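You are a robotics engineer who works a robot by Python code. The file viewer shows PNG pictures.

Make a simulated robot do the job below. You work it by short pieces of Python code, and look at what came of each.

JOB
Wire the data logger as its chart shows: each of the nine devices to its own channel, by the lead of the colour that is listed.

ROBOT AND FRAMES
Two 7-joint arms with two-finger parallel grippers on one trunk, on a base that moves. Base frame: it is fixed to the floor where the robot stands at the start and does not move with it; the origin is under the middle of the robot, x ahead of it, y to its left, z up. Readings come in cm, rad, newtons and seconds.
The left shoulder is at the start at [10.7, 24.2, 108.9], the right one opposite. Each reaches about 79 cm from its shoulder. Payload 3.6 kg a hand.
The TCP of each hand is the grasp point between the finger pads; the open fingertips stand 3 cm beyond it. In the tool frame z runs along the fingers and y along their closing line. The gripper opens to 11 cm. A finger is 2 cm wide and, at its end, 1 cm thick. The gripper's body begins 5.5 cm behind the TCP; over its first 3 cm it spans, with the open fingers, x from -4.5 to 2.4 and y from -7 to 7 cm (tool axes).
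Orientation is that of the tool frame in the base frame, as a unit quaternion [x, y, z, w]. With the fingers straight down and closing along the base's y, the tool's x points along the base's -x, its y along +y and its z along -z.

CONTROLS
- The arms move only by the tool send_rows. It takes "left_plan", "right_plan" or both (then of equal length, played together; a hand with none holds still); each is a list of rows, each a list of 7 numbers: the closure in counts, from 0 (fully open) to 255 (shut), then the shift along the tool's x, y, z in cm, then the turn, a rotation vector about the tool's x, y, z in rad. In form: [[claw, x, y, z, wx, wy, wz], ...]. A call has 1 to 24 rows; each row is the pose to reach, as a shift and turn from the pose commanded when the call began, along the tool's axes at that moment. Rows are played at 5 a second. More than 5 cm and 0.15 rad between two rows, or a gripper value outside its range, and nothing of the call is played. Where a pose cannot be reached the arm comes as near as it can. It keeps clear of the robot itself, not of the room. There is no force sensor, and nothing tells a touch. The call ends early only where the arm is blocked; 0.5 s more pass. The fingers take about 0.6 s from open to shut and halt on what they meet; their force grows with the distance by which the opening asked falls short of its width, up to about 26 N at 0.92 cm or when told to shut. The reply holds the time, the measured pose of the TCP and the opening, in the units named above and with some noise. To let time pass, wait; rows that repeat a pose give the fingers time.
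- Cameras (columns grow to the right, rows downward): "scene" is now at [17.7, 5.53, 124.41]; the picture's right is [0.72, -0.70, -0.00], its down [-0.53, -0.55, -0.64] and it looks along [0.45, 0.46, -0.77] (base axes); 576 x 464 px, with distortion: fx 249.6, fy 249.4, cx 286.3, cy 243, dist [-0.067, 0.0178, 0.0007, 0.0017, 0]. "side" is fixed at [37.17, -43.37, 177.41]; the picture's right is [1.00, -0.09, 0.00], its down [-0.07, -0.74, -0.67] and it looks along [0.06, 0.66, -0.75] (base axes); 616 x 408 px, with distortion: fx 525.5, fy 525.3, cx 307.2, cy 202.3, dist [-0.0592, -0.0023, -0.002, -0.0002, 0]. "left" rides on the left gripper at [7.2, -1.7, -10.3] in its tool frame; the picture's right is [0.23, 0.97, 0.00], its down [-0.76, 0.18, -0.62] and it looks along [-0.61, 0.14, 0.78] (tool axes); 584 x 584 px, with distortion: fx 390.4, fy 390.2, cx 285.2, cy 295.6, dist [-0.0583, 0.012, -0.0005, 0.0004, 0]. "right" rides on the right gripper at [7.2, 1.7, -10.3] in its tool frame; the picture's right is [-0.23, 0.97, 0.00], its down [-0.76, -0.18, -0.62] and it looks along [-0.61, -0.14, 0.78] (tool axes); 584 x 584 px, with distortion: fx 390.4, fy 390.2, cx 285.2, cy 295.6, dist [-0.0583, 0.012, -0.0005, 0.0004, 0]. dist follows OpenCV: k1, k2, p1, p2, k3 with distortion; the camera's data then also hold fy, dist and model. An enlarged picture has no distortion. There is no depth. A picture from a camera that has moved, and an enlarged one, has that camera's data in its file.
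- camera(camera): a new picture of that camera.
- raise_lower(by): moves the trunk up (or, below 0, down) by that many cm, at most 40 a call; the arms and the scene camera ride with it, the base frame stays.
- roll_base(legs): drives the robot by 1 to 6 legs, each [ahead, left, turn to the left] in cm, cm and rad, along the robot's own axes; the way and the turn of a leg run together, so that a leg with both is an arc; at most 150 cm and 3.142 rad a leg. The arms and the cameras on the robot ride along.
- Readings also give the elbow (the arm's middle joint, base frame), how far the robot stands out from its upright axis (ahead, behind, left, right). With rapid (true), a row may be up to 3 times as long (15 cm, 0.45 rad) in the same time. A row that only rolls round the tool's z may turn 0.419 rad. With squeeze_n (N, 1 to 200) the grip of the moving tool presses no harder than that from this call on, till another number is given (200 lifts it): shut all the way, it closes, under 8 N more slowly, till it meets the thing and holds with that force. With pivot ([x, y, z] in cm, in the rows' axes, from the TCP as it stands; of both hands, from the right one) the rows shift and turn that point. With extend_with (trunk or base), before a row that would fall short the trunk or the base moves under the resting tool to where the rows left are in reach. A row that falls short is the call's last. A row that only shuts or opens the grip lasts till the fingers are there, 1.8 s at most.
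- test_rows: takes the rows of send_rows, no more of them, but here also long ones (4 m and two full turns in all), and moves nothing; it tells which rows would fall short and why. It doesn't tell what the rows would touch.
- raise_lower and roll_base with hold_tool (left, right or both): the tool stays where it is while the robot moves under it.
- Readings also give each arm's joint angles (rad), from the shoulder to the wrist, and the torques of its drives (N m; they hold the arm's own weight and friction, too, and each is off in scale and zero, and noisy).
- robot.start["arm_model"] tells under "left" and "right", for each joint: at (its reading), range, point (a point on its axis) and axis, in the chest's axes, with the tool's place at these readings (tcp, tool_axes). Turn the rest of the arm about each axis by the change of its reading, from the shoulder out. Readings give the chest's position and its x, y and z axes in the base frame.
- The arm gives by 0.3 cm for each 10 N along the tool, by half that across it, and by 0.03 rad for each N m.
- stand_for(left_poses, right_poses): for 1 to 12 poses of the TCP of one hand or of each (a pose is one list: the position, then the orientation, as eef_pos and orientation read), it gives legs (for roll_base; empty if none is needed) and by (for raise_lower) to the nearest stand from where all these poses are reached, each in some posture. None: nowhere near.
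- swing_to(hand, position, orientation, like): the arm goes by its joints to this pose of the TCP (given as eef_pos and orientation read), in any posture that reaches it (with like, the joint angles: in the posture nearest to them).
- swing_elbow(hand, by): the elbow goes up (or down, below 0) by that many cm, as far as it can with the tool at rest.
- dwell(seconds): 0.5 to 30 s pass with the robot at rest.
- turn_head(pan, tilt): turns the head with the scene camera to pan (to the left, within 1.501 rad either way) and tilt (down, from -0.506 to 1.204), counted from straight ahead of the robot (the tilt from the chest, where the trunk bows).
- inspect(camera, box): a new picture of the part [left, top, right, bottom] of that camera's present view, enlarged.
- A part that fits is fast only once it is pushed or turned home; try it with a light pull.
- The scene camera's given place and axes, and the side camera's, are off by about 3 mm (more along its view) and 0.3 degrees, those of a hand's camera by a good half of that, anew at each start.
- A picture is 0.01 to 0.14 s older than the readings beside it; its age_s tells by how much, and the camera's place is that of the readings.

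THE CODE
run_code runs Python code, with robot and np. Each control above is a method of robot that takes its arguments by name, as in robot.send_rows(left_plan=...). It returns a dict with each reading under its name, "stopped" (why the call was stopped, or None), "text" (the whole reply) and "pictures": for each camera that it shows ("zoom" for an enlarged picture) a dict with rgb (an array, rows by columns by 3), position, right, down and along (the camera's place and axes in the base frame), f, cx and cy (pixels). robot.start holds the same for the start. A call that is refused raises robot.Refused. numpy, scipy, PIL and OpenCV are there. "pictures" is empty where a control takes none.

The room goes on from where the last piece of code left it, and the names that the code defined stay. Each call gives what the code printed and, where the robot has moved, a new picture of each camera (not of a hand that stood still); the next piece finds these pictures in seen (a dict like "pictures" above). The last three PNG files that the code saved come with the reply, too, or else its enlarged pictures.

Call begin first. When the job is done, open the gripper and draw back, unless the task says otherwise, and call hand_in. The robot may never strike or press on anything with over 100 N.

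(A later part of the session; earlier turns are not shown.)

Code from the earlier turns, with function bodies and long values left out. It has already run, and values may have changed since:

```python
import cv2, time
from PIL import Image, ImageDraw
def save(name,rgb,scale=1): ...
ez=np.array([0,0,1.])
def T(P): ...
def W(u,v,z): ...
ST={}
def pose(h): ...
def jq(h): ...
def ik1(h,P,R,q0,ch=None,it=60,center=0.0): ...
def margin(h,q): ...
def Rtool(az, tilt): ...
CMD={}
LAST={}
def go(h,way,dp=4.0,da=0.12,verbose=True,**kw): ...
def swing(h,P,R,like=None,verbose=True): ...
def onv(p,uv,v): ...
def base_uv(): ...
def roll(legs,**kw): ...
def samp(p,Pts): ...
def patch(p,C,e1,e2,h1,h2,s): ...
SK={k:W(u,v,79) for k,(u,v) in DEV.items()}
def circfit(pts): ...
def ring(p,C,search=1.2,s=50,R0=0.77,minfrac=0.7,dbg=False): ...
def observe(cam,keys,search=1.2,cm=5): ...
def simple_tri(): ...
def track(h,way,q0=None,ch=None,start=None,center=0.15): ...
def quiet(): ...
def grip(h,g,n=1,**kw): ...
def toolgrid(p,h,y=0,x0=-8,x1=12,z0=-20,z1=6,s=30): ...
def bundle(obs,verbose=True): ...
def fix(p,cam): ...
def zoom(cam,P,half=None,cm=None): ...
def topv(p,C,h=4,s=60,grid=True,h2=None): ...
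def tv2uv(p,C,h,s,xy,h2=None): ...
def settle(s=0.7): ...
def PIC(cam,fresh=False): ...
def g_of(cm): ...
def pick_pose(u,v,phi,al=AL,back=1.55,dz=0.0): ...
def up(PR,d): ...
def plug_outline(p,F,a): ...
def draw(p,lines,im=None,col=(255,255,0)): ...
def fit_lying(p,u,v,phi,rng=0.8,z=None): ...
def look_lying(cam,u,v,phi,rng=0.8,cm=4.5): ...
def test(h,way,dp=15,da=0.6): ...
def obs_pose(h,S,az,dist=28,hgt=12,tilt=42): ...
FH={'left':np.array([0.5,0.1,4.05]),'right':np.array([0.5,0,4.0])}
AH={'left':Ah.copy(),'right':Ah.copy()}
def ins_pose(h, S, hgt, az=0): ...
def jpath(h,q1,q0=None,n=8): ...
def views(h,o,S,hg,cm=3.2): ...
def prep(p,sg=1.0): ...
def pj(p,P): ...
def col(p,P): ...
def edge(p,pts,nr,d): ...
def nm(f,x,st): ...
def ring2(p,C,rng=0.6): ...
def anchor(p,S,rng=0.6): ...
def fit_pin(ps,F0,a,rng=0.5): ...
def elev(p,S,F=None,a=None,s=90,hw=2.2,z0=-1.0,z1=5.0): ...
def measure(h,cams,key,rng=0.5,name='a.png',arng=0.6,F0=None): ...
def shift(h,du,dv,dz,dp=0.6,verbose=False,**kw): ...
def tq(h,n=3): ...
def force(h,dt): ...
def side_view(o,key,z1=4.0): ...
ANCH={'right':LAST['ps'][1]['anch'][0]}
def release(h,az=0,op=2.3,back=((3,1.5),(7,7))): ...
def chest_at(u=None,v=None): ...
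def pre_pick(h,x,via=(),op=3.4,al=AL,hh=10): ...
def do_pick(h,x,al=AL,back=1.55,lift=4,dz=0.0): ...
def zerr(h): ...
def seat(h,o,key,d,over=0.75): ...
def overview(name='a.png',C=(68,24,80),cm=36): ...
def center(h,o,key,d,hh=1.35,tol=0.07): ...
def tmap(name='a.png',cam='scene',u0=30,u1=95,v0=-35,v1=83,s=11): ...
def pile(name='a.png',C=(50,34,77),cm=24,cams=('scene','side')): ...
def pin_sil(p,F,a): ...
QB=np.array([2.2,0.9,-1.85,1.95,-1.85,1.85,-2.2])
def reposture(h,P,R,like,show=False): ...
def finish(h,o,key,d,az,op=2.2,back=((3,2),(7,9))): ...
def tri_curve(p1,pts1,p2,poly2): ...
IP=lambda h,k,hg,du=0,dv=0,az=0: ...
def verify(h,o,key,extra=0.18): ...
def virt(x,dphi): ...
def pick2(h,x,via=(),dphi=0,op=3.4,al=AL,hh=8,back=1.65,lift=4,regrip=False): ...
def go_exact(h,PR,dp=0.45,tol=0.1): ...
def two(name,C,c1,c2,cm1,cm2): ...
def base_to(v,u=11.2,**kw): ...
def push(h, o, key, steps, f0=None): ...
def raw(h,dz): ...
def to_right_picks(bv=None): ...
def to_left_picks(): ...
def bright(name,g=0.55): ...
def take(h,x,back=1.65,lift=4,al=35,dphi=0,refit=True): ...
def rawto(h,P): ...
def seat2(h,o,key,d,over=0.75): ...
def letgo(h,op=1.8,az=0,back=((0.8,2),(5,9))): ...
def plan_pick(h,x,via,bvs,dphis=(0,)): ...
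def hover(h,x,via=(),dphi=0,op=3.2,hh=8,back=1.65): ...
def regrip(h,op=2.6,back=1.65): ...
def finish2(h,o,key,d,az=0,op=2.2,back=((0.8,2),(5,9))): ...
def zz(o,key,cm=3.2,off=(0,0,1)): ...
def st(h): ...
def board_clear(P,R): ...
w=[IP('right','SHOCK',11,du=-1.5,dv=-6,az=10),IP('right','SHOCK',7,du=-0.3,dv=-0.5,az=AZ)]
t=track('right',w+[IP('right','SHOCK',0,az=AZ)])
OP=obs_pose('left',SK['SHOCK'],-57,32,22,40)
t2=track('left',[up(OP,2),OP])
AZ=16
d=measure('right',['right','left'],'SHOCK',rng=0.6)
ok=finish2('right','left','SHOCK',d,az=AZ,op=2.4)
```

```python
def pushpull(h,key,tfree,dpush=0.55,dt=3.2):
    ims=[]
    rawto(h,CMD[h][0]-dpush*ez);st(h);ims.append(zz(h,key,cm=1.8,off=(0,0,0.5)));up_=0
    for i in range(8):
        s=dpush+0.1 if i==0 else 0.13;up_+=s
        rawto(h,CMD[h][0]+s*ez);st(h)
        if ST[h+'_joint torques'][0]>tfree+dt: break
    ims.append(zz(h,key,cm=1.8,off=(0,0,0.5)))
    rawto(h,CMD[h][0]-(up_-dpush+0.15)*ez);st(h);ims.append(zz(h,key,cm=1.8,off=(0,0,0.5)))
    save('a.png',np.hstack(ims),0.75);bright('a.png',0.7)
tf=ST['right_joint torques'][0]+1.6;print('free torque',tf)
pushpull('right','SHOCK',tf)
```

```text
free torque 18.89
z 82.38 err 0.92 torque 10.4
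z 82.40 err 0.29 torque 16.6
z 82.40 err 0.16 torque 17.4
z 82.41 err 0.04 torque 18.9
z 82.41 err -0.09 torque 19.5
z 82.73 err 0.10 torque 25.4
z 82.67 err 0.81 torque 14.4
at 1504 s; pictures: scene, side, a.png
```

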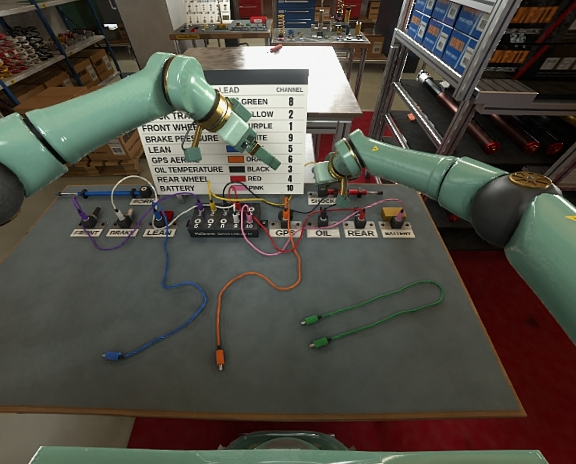

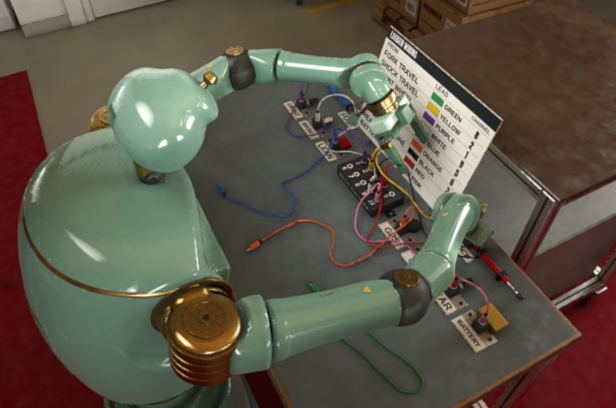

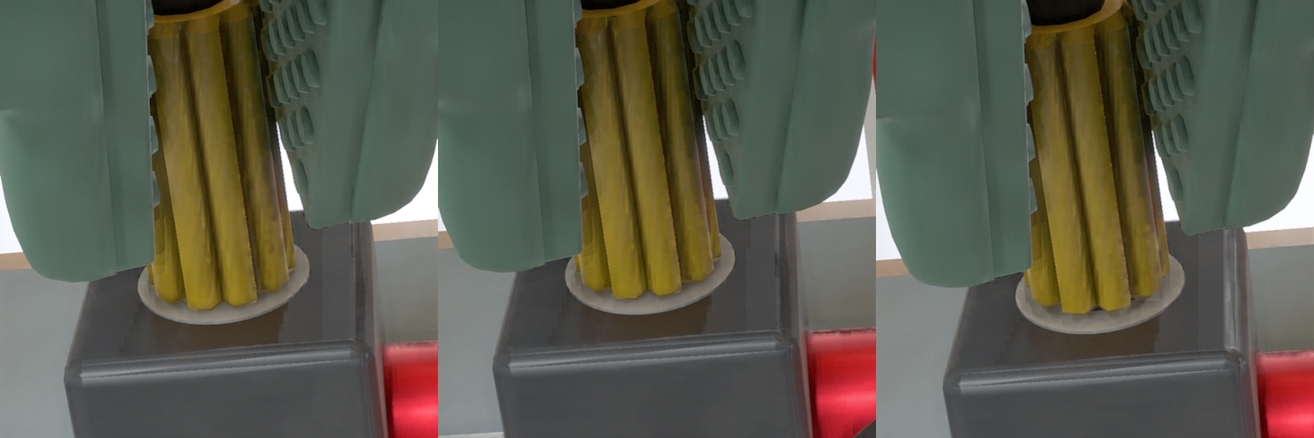

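```python
ims=[zz('right','SHOCK',cm=1.8,off=(0,0,0.5))]
for i in range(4):
    rawto('right',CMD['right'][0]-0.22*ez);st('right')
    if ST['right_joint torques'][0]<tf-9: break
settle(1.0);ims.append(zz('right','SHOCK',cm=1.8,off=(0,0,0.5)))
for i in range(12):
    rawto('right',CMD['right'][0]+(0.6 if i==0 else 0.12)*ez);st('right')
    if ST['right_joint torques'][0]>tf+0.8 or zerr('right')<0.05: break
robot.dwell(seconds=1);ims.append(zz('right','SHOCK',cm=1.8,off=(0,0,0.5)))
rawto('right',CMD['right'][0]-0.4*ez);st('right')
save('a.png',np.hstack(ims),0.75);bright('a.png',0.7)
```

```text
z 82.54 err 0.90 torque 12.6
z 82.54 err 1.12 torque 10.5
z 82.53 err 1.33 torque 8.6
z 82.54 err 0.74 torque 13.3
z 82.54 err 0.62 torque 15.4
z 82.55 err 0.51 torque 17.0
z 82.55 err 0.39 torque 16.7
z 82.55 err 0.27 torque 17.8
z 82.56 err 0.16 torque 20.1
z 82.55 err 0.55 torque 15.2
at 1515 s; pictures: scene, side, a.png
```

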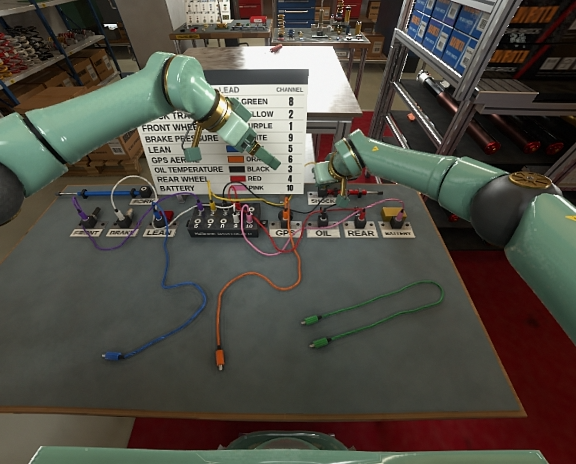

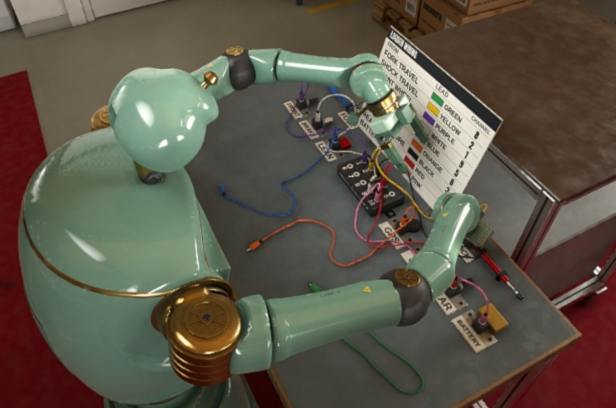

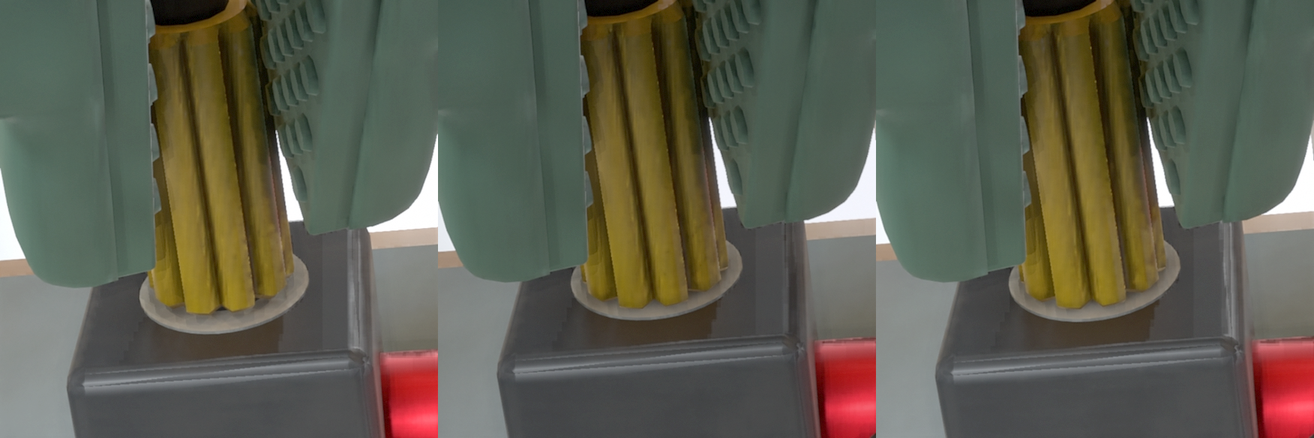

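```python
rawto('right',CMD['right'][0]+0.15*ez)
letgo('right',2.4,az=AZ,back=((0.8,2),(4,7)))
go('right',(W(72,-12,101),Rtool(0,30)),dp=2,verbose=False)
save('b.png',zz('left','SHOCK',cm=4))
go('left',[(W(72,20,104),Rtool(-60,35)),(W(60,42,106),Rtool(-75,15))],verbose=False)
go('right',(W(58,-22,104),Rtool(-30,5)),verbose=False)
tmap()
```

```text
right grip 198 gap 2.48
right at [82.678 -4.339 89.5  ] err [0.062 0.242 0.354] 0.007 gap 2.48 q [ 1.792  0.417 -1.731  1.262 -2.22   1.077 -2.695]
at 1528 s; pictures: scene, right, left, side, b.png, a.png
```

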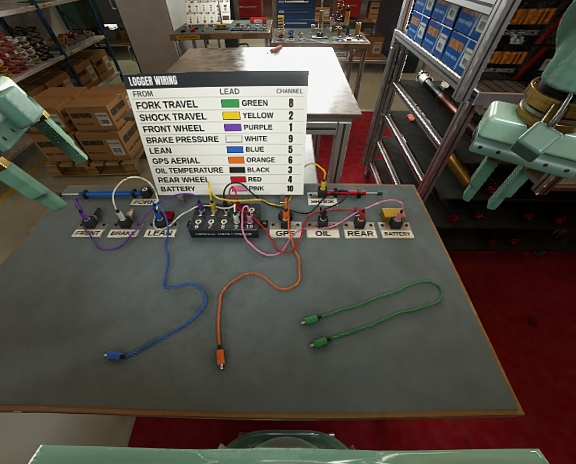

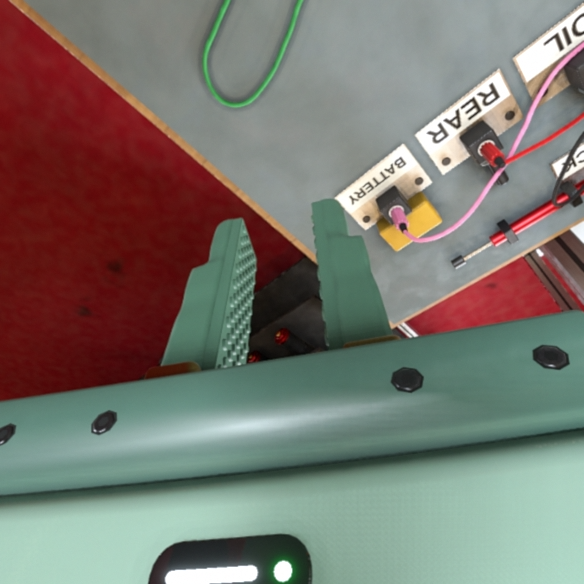

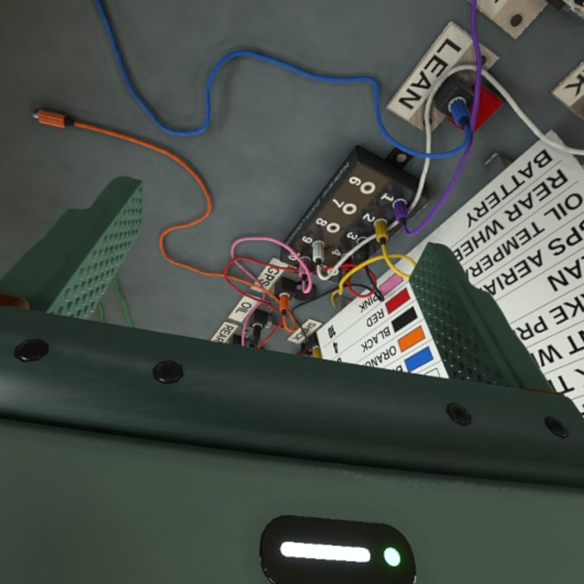

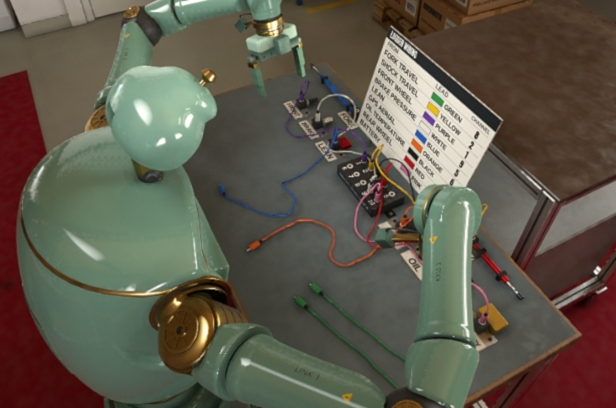

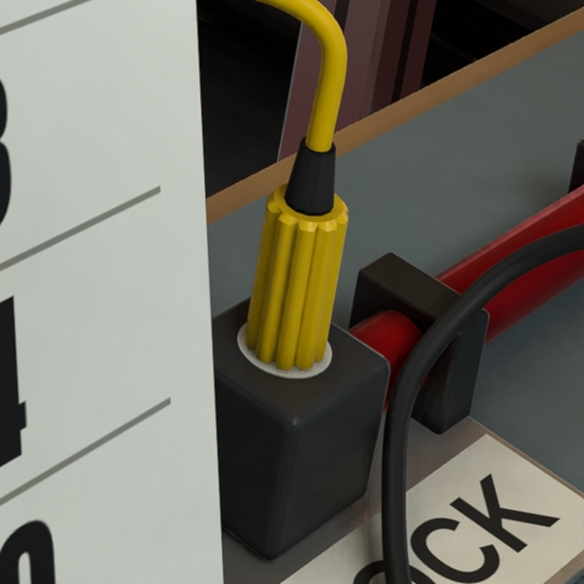

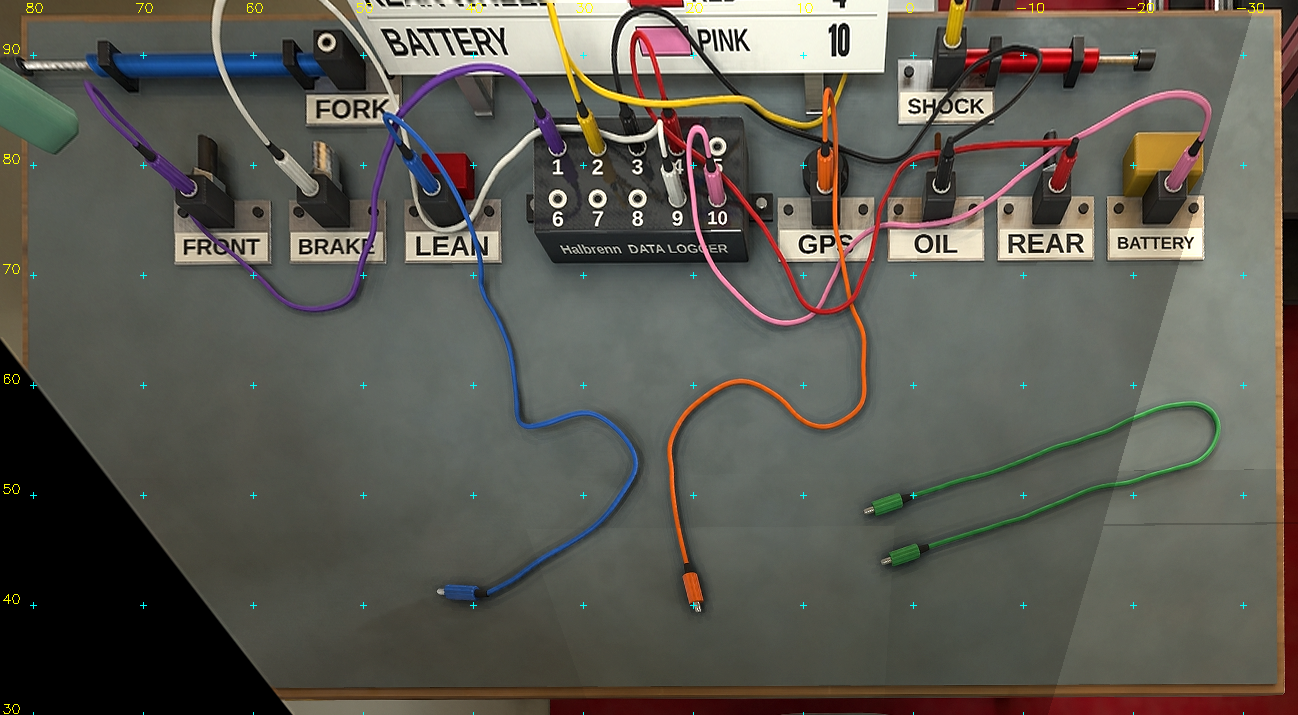

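```python
for bv in (40,48,55):
    ch=chest_at(v=bv)
    for h in ('right','left'):
        for az in (-10,-16,-25):
            P,R=ins_pose(h,SK['FORK'],0,az);q,e=ik1(h,P,R,QB,ch,center=0.2)
            print(bv,h,az,q.round(2),round(e,2),round(margin(h,q),2),board_clear(P,R)[0])
print('orange');xo=np.array([40.6,19.7,-165.])
for bv in (0,7,14):
    ch=chest_at(v=bv);P,R=pick_pose(*xo,back=1.65)
    for h in ('left','right'):
        q,e=ik1(h,P,R,[1.4,0.9,-1.73,1.87,-1.63,1.86,-2.5],ch,center=0.2);print(bv,h,q.round(2),round(e,2),round(margin(h,q),2))
for bv in (30,40):
    ch=chest_at(v=bv);q,e=ik1('right',P,R,[1.4,0.9,-1.73,1.87,-1.63,1.86,-2.5],ch,center=0.2);print(bv,'right',q.round(2),round(e,2))
for bv in (20,):
    ch=chest_at(v=bv);q,e=ik1('right',P,R,[1.4,0.5,-1.73,1.5,-1.63,1.86,-2.5],ch,center=0.2);print(bv,'right',q.round(2),round(e,2))
```

```text
40 right -10 [ 1.72 -0.26 -2.16  0.56 -2.04  1.13 -2.11] 13.27 0.14 1.9
40 right -16 [ 1.72 -0.26 -2.16  0.56 -2.08  1.21 -2.03] 15.19 0.14 2.5
40 right -25 [ 1.73 -0.26 -2.17  0.56 -2.11  1.32 -1.92] 18.11 0.14 3.4
40 left -10 [ 1.73  0.17 -1.97  0.84 -1.96  0.82 -2.65] 0.0 0.36 1.8
40 left -16 [ 1.72  0.19 -1.95  0.84 -1.87  0.78 -2.82] 0.0 0.18 2.5
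40 left -25 [ 1.72  0.21 -1.95  0.8  -1.65  0.73 -2.98] 4.59 0.02 3.4
48 right -10 [ 1.7  -0.23 -2.12  0.53 -2.04  1.09 -2.23] 5.17 0.17 1.9
48 right -16 [ 1.7  -0.24 -2.13  0.53 -2.07  1.17 -2.14] 6.88 0.17 2.5
48 right -25 [ 1.71 -0.24 -2.14  0.53 -2.11  1.28 -2.02] 9.64 0.16 3.4
48 left -10 [ 1.67 -0.08 -1.92  0.57 -1.96  0.88 -2.71] 0.0 0.29 1.8
48 left -16 [ 1.67 -0.05 -1.9   0.59 -1.88  0.84 -2.85] 0.0 0.15 2.5
48 left -25 [ 1.67 -0.02 -1.91  0.57 -1.69  0.79 -2.98] 4.41 0.02 3.4
55 right -10 [ 1.65 -0.19 -1.95  0.41 -2.12  1.06 -2.41] 0.0 0.21 1.9
55 right -16 [ 1.59 -0.34 -1.93  0.11 -2.1   1.09 -2.48] 0.52 0.06 2.5
55 right -25 [ 1.69 -0.2  -2.1   0.49 -2.12  1.23 -2.11] 3.22 0.2 3.4
55 left -10 [ 1.69 -0.21 -2.08  0.54 -1.84  0.87 -2.59] 3.52 0.19 1.8
55 left -16 [ 1.68 -0.19 -2.05  0.52 -1.78  0.82 -2.76] 2.84 0.21 2.5
55 left -25 [ 1.65 -0.17 -1.96  0.47 -1.67  0.81 -2.97] 5.6 0.03 3.4
orange
0 left [ 1.44  0.81 -1.77  1.72 -1.63  1.91 -2.69] 0.0 0.31
0 right [ 1.37 -0.38 -2.26  0.07 -1.59  2.56 -2.98] 48.44 0.02
7 left [ 1.4   0.64 -1.72  1.69 -1.59  1.84 -2.52] 0.0 0.48
7 right [ 1.42 -0.38 -1.99  0.51 -1.73  2.38 -2.98] 18.91 0.02
14 left [ 1.38  0.45 -1.69  1.61 -1.57  1.78 -2.39] 0.0 0.61
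14 right [ 1.49 -0.22 -1.92  1.   -1.64  2.16 -2.95] 0.0 0.05
30 right [ 1.58  0.28 -1.98  1.54 -1.63  2.02 -2.89] 0.0
40 right [ 1.67  0.53 -2.1   1.69 -1.68  2.   -2.98] 1.04
20 right [ 1.53 -0.01 -1.93  1.26 -1.61  2.07 -2.87] 0.0
at 1528 s; pictures: none, as the robot has not moved
```

```python
go('left',(W(60,50,107),Rtool(-78,15)),verbose=False)
base_to(24)
x,im=look_lying('scene',40.3,19.7,-168,1.0);save('a.png',im)
x[2]%=360
plan_pick('right',x,[(W(52,12,99),Rtool(-25,-40))],(24,),(0,-6,-12))
```

```text
base (array([11.248, 24.202]), np.float64(0.004935746031829558)) t 1531.3
scene plug [  40.14   19.59 -165.83]
24 0 [ 1.54  0.12 -1.93  1.42 -1.61  2.01 -2.82] (0.19, np.float64(101.7), np.float64(0.0))
24 -6 [ 1.51  0.18 -1.88  1.46 -1.59  1.96 -2.72] (0.28, np.float64(100.9), np.float64(0.0))
24 -12 [ 1.47  0.25 -1.83  1.49 -1.58  1.91 -2.62] (0.38, np.float64(100.2), np.float64(0.0))
at 1532 s; pictures: scene, right, left, side, a.png
```

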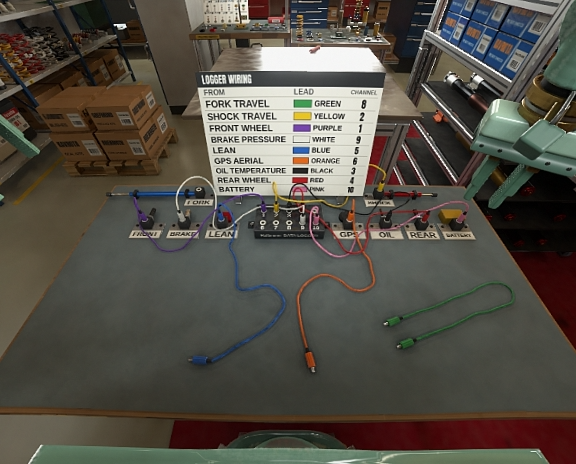

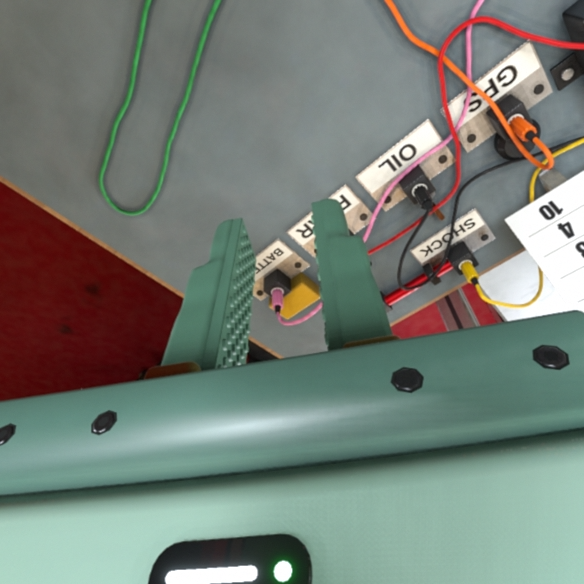

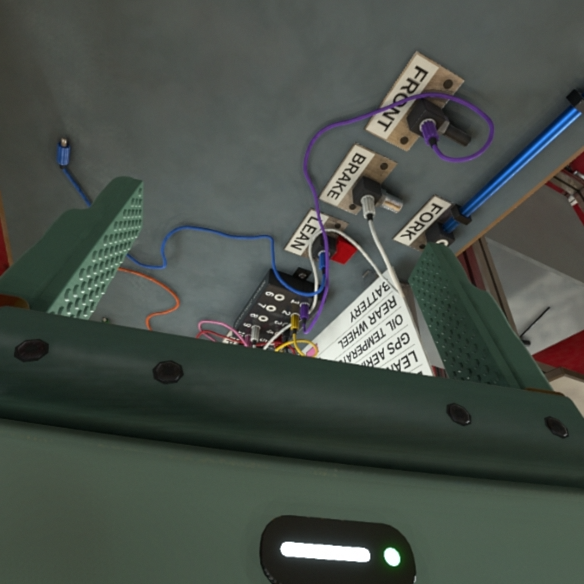

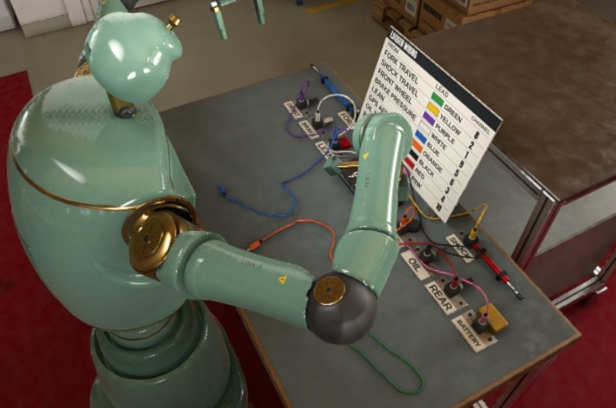

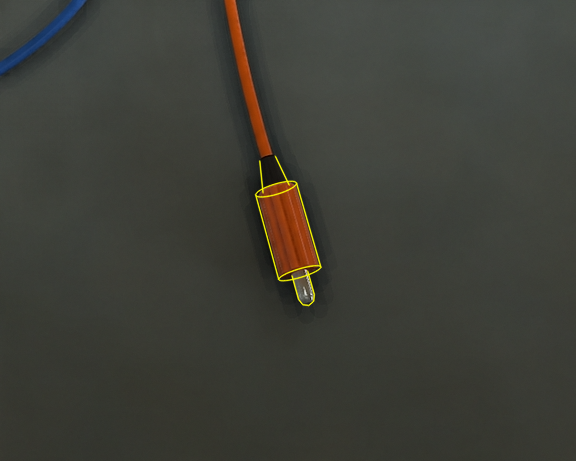

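```python
x=hover('right',x,[(W(52,12,99),Rtool(-30,-40))],dphi=-2,op=3.0,hh=6)
if x is not None: PR=take('right',x)
```

```text
track (array([ 1.527,  0.147, -1.917,  1.438, -1.604,  1.997, -2.784]), 0.22, np.float64(101.4), np.float64(0.0))
right grip 185 gap 3.05
right at [43.654 20.417 81.24 ] err [0.074 0.019 0.2  ] 0.006 gap 3.05 q [ 1.599  0.159 -1.925  1.497 -1.531  1.983 -2.749]
right plug [ 40.22  19.51 194.25]
right plug [ 40.35  19.69 194.01]
right exact err [-0.02  0.06  0.01]
right grip 255 gap 1.17
right at [43.797 20.479 82.58 ] err [0.068 0.108 0.34 ] 0.004 gap 1.17 q [ 1.634  0.143 -1.929  1.501 -1.527  2.019 -2.782]
at 1544 s; pictures: scene, right, side, a.png
```

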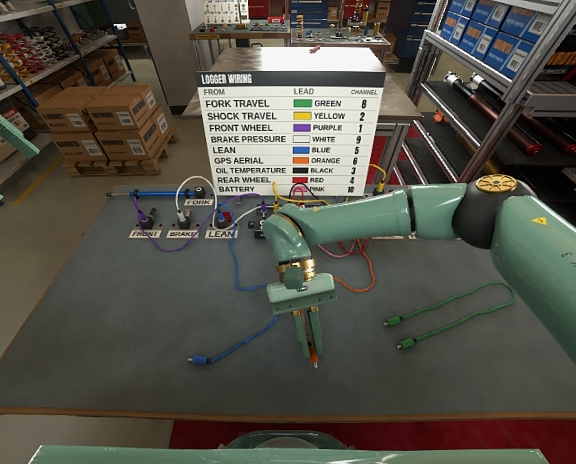

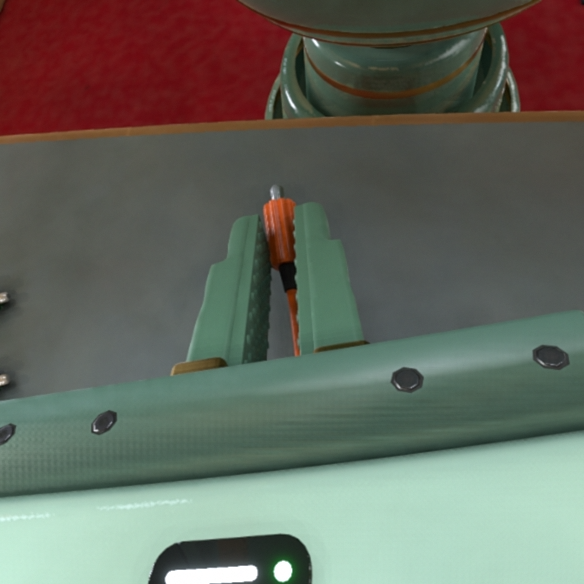

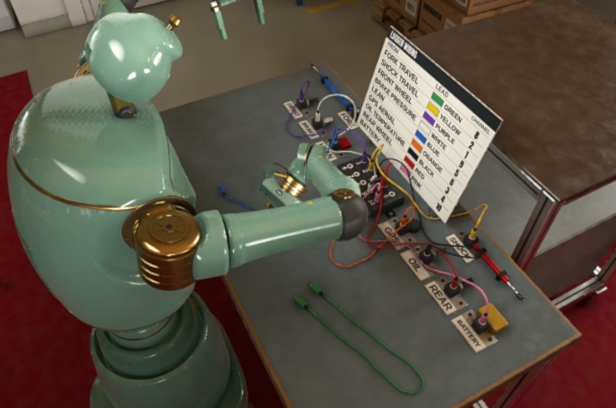

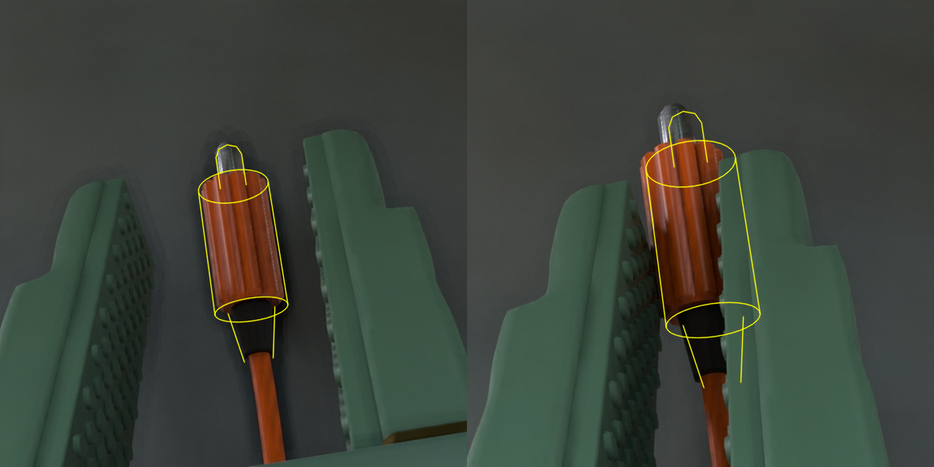

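```python
FH['right']=FH['right']+0.12*AH['right']
w=[(W(48,24,92),Rtool(0,-35)),(W(54,32,98),Rtool(-5,0)),(W(58,38,96),Rtool(0,25)),IP('right',6,8,du=-12,dv=5)]
t=track('right',w+[IP('right',6,0)]);print(t)
if t[3]<0.3:
    go('right',w,dp=1.8)
    OP=obs_pose('left',SK[6],-58,32,20,40);print(T(OP[0]),track('left',[OP]))
    settle();two('a.png',(70,26,82),'side','right',16,12);bright('a.png',0.8)
```

```text
(array([ 1.881, -0.116, -2.097,  1.291, -2.358,  1.225, -1.801]), 0.17, np.float64(106.3), np.float64(0.0))
right at [60.206 35.707 91.72 ] err [ 0.132 -0.043  0.476] 0.004 gap 1.17 q [ 2.108 -0.211 -1.962  1.634 -2.34   1.524 -1.63 ]
[64.879 48.497 96.208] (array([ 1.609,  1.182, -1.333,  1.948, -1.727,  1.154,  2.511]), 0.49, np.float64(108.4), np.float64(0.0))
at 1551 s; pictures: scene, right, side, a.png
```

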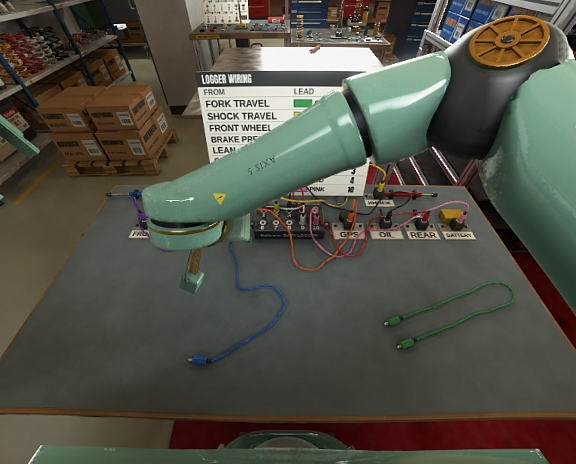

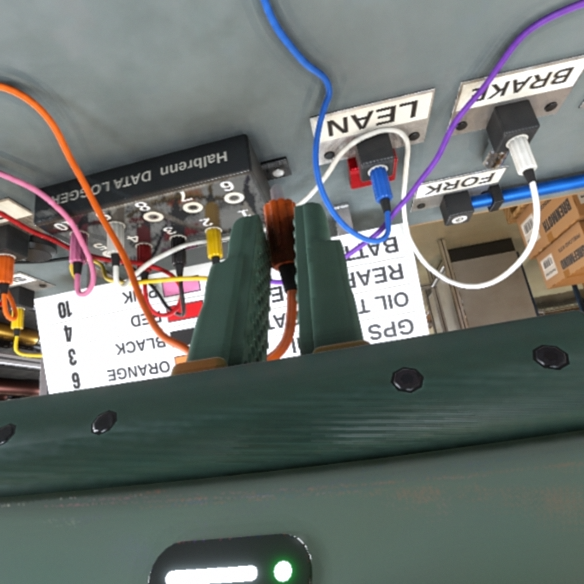

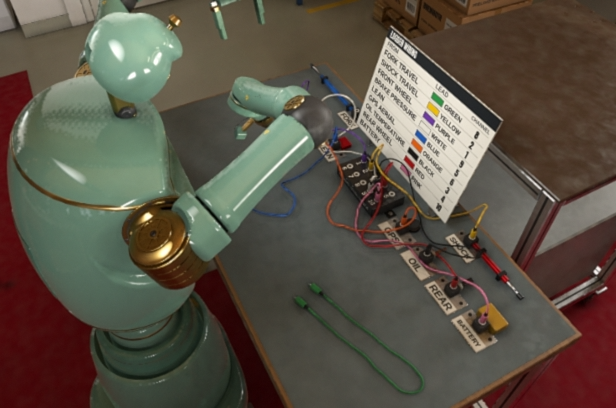

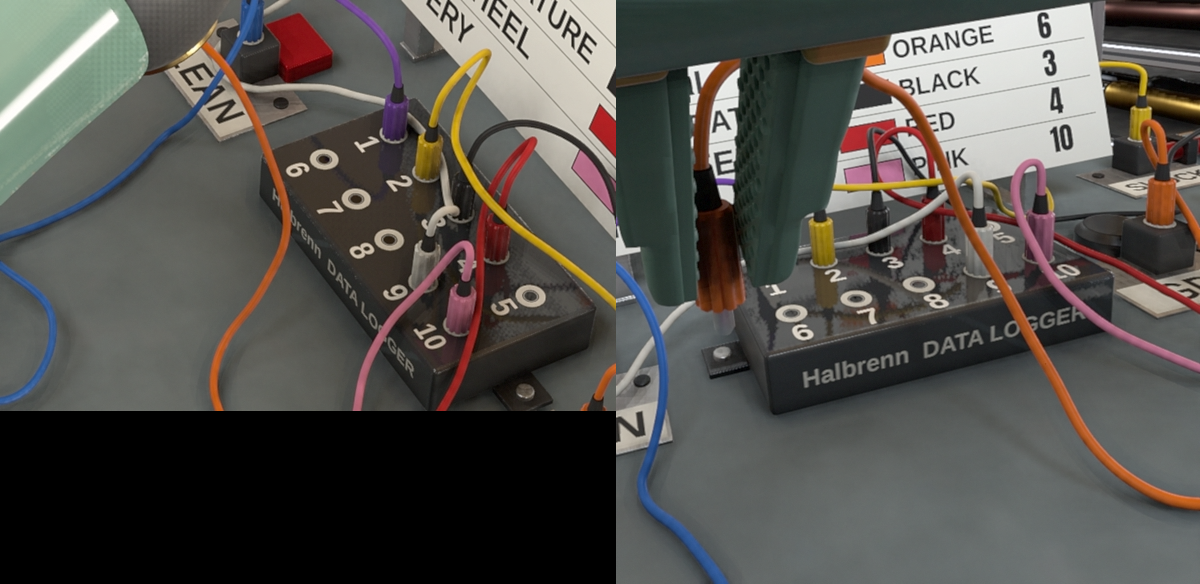

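```python
go('right',[IP('right',6,4.5,du=-7,dv=2.5),IP('right',6,2.6,du=-2.5,dv=0.8),IP('right',6,1.9)],dp=0.9)
OP=obs_pose('left',SK[6],-62,32,20,40);print(T(OP[0]),track('left',[OP]))
go('left',OP)
d=measure('right',['right','left'],6);bright('a.png',0.75)
two('b.png',(73,27,82),'left','right',9,9);bright('b.png',0.8)
```

```text
right at [72.196 30.675 85.48 ] err [ 0.122 -0.076  0.336] 0.003 gap 1.17 q [ 1.897 -0.099 -2.058  1.302 -2.356  1.262 -1.843]
[66.139 49.087 96.208] (array([ 1.617,  1.141, -1.347,  1.838, -1.651,  1.188,  2.337]), 0.66, np.float64(108.7), np.float64(0.0))
left at [66.375 49.055 96.75 ] err [ 0.235 -0.032  0.542] 0.004 gap 10.93 q [ 1.791  1.154 -1.538  1.847 -1.566  1.121  2.349]
offset [ 0.15 -0.09  2.32] score 1.54 model [0.12 0.03 2.24] anch [(array([-0.05, -0.02,  0.  ]), np.float64(0.999), np.float64(2.47)), (array([ 0.17, -0.27,  0.  ]), np.float64(0.988), np.float64(2.41))]
at 1557 s; pictures: scene, right, left, side, a.png, b.png
```

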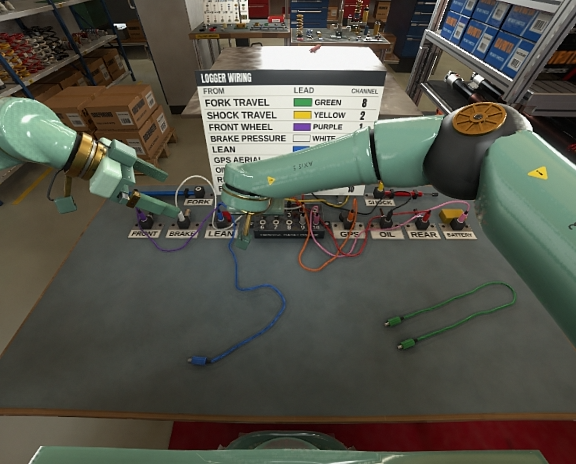

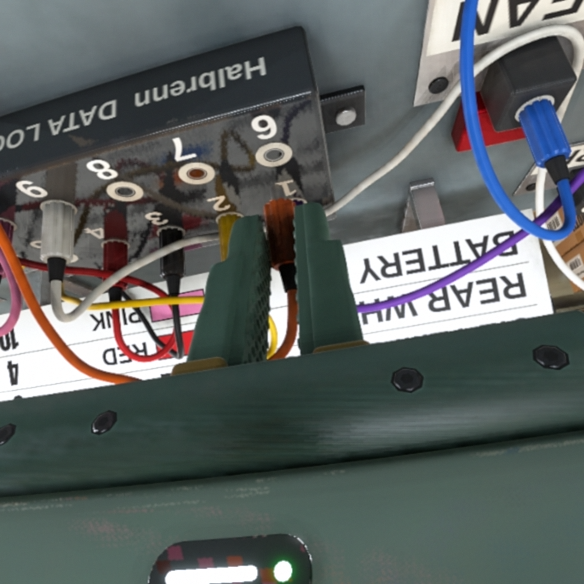

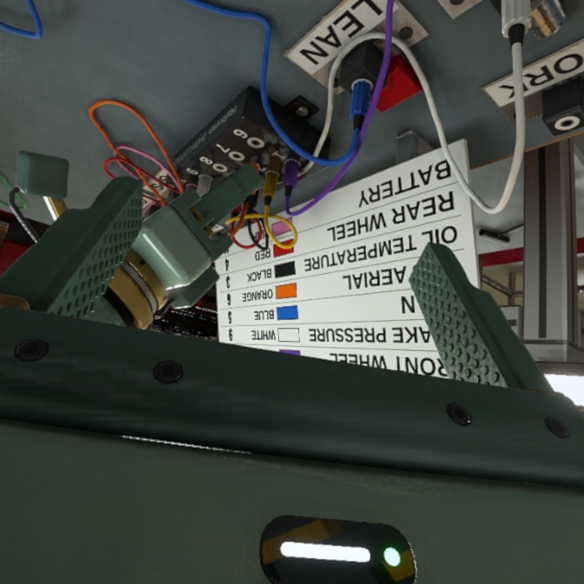

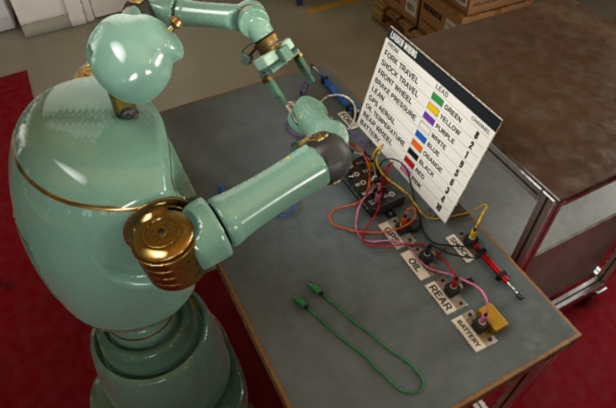

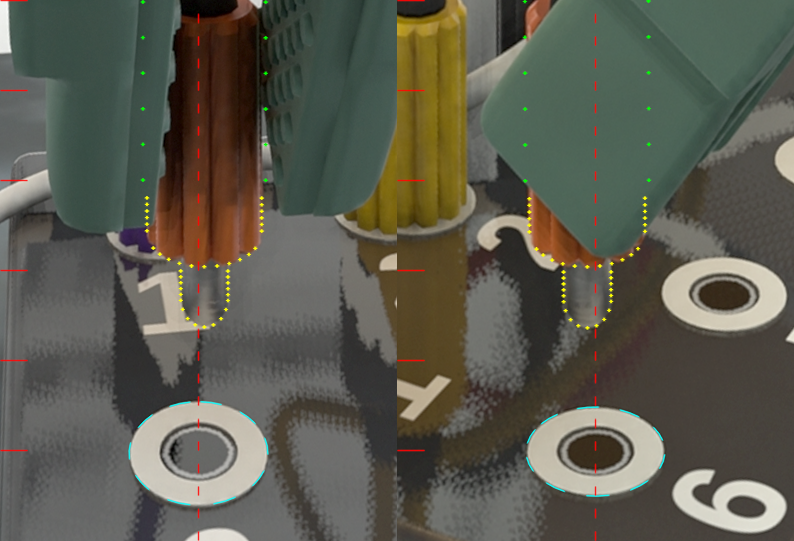

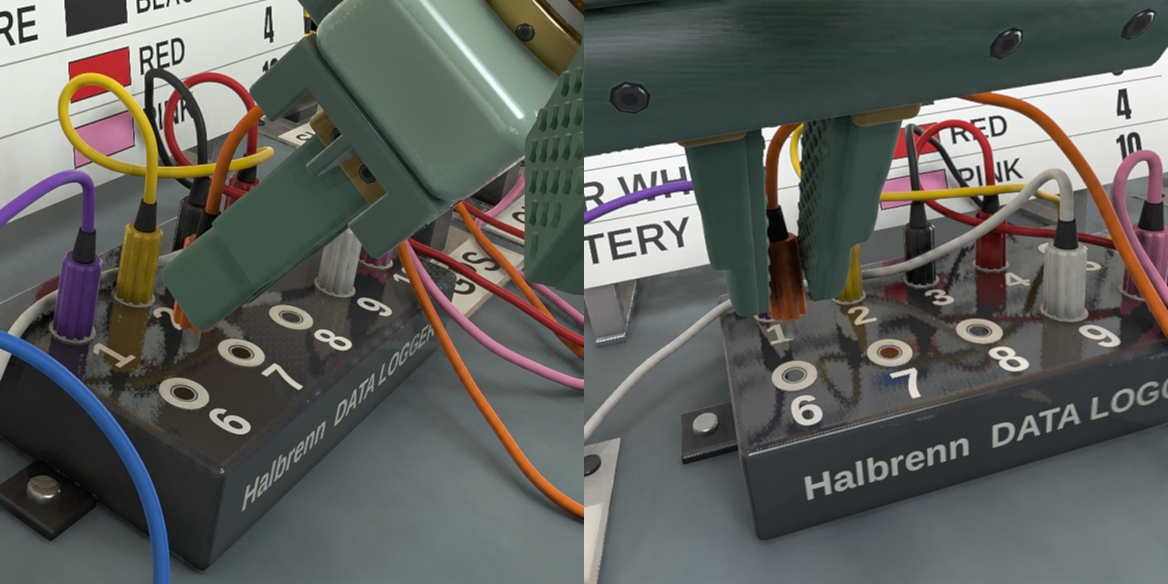

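```python
def seat3(h,o,key,d,over=0.75):
    ANCH[o]=[p for p in LAST['ps'] if p['cam']==o][0]['anch'][0]
    settle();z0=pose(h)[0][2]-d[2];zc=CMD[h][0][2]-d[2];t0=ST[h+'_joint torques'][0]
    def to(hh,du=0,dv=0):
        P=CMD[h][0]+W(du,dv,0);P[2]=zc+hh;rawto(h,P);f=pose(h)[0][2]-z0
        print(' asked %.2f face at %.2f gap %.2f dtorque %.1f'%(hh,f,ST[h+'_finger_gap'],ST[h+'_joint torques'][0]-t0));return f
    sm=lambda:cv2.resize(zz(h,key,cm=1.8,off=(0,0,0.5)),(432,432))
    f=to(0.4,-d[0]*0.7,-d[1]*0.7);ims=[side_view(o,key)]
    if f>0.92: print('pin did not enter');to(1.3);save('a.png',ims[0]);return False
    f1=to(-over+0.2);f2=to(-over);hh=-over
    if f1-f2>0.06 or f2>0.2: f1=f2;hh-=0.25;f2=to(hh)
    ims.append(sm())
    ok=f2<0.25 and f1-f2<0.06
    if ok:
        f3=to(f2+0.28);ims.append(sm());ok=f3-f2<0.14
        f4=to(hh);ok=ok and f4-f2<0.1
        to(f2-0.05)
    save('a.png',np.hstack([i[:432] for i in ims]));print('SEATED' if ok else 'NOT SURE');return ok
def finish3(h,o,key,d,az=0,op=2.2,back=((0.8,2),(5,9))):
    d=center(h,o,key,d)
    if d is None: return False
    ok=seat3(h,o,key,d)
    if ok:
        letgo(h,op,az,back)
        a=np.array(Image.open('a.png'));zb=cv2.resize(zz(o,key,cm=4,off=(0,0,1.5)),(432,432));save('a.png',np.hstack([a,zb]))
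    bright('a.png',0.75)
    return ok
ok=finish3('right','left',6,d,op=2.2,back=((1.2,1.5),(7,7)));print(ok)
```

```text
offset [-0.01  0.09  1.48] score 1.49 model [-0.08  0.11  1.44] anch [(array([-0.02, -0.05,  0.  ]), np.float64(1.0), np.float64(2.11)), (array([ 0.17, -0.26,  0.  ]), np.float64(0.987), np.float64(2.05))]
offset [0.05 0.   1.29] score 1.47 model [-0.01  0.14  1.19] anch [(array([0.38, 0.03, 0.  ]), np.float64(0.991), np.float64(2.06)), (array([ 0.16, -0.26,  0.  ]), np.float64(0.987), np.float64(2.02))]
 asked 0.40 face at 0.64 gap 1.17 dtorque -2.9
 asked -0.55 face at -0.05 gap 1.17 dtorque -6.6
 asked -0.75 face at -0.05 gap 1.17 dtorque -7.8
 asked 0.23 face at 0.05 gap 1.17 dtorque 3.2
 asked -0.75 face at 0.02 gap 1.17 dtorque -6.4
 asked -0.10 face at 0.04 gap 1.17 dtorque -2.0
SEATED
right grip 203 gap 2.28
right at [64.984 30.645 89.91 ] err [ 0.085 -0.097  0.255] 0.004 gap 2.28 q [ 2.044 -0.052 -2.011  1.646 -2.405  1.436 -1.689]
True
at 1572 s; pictures: scene, right, side, b.png, a.png
```

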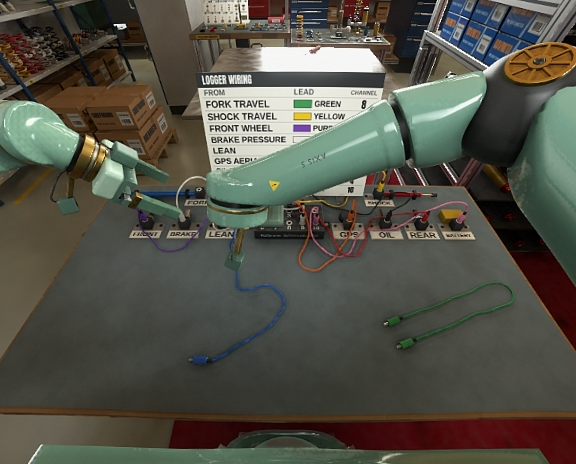

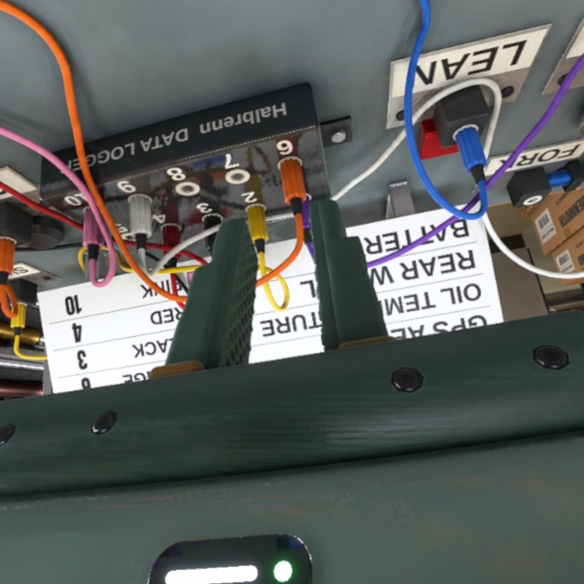

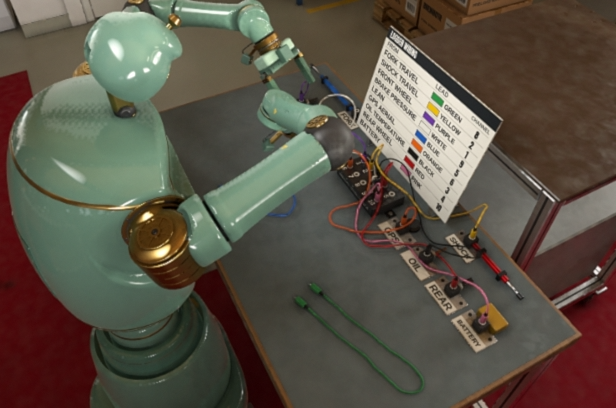

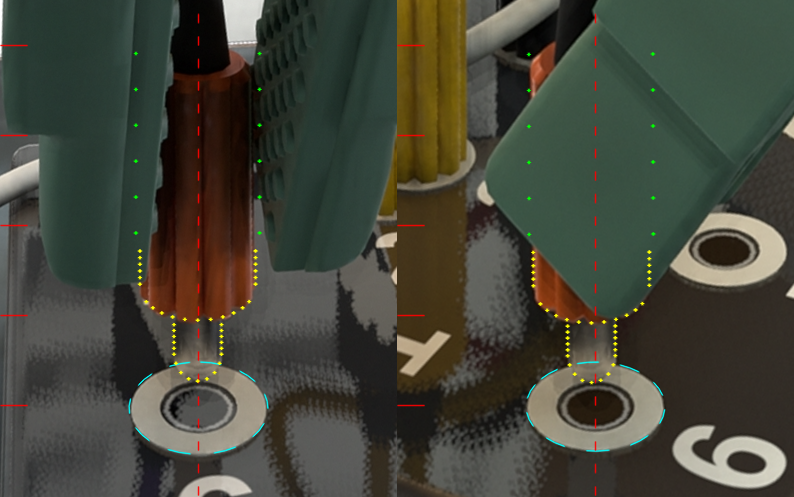

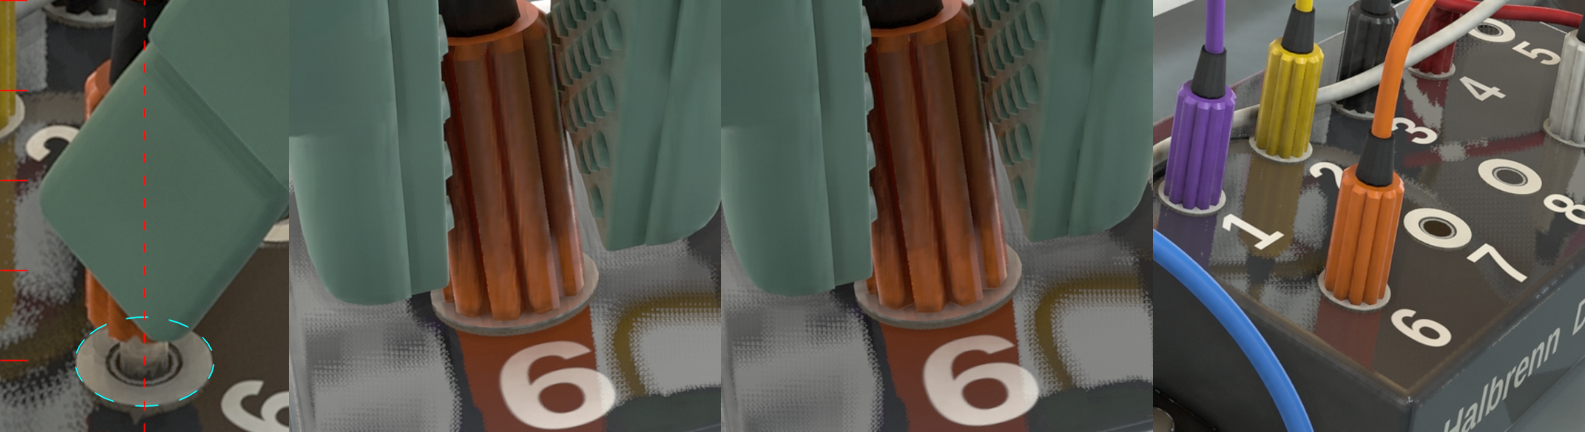

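```python
go('right',[(W(58,22,97),Rtool(-10,15)),(W(54,4,99),Rtool(-45,-15))],verbose=False)
x,im=look_lying('scene',48.7,3.3,105,1.2)
x=hover('right',x,[(W(51,0,95),Rtool(-68,-45))],op=3.0)
if x is not None: PR=take('right',x)
```

```text
scene plug [ 48.54   3.7  108.73]
track (array([ 1.046,  1.202, -1.346,  1.799, -1.241,  1.282, -2.099]), 0.48, np.float64(101.7), np.float64(0.0))
right grip 185 gap 2.98
right at [49.56   0.532 81.26 ] err [-0.118  0.176  0.22 ] 0.005 gap 2.98 q [ 1.517  1.229 -1.862  1.854 -1.026  1.171 -2.138]
right plug [ 48.57   3.46 108.86]
right plug [ 48.58   3.6  108.92]
right exact err [-0.08  0.01  0.02]
right grip 255 gap 1.2
right at [49.732  0.26  82.45 ] err [0.013 0.034 0.32 ] 0.003 gap 1.2 q [ 1.522  1.248 -1.829  1.866 -1.047  1.204 -2.119]
at 1587 s; pictures: scene, right, side, a.png
```

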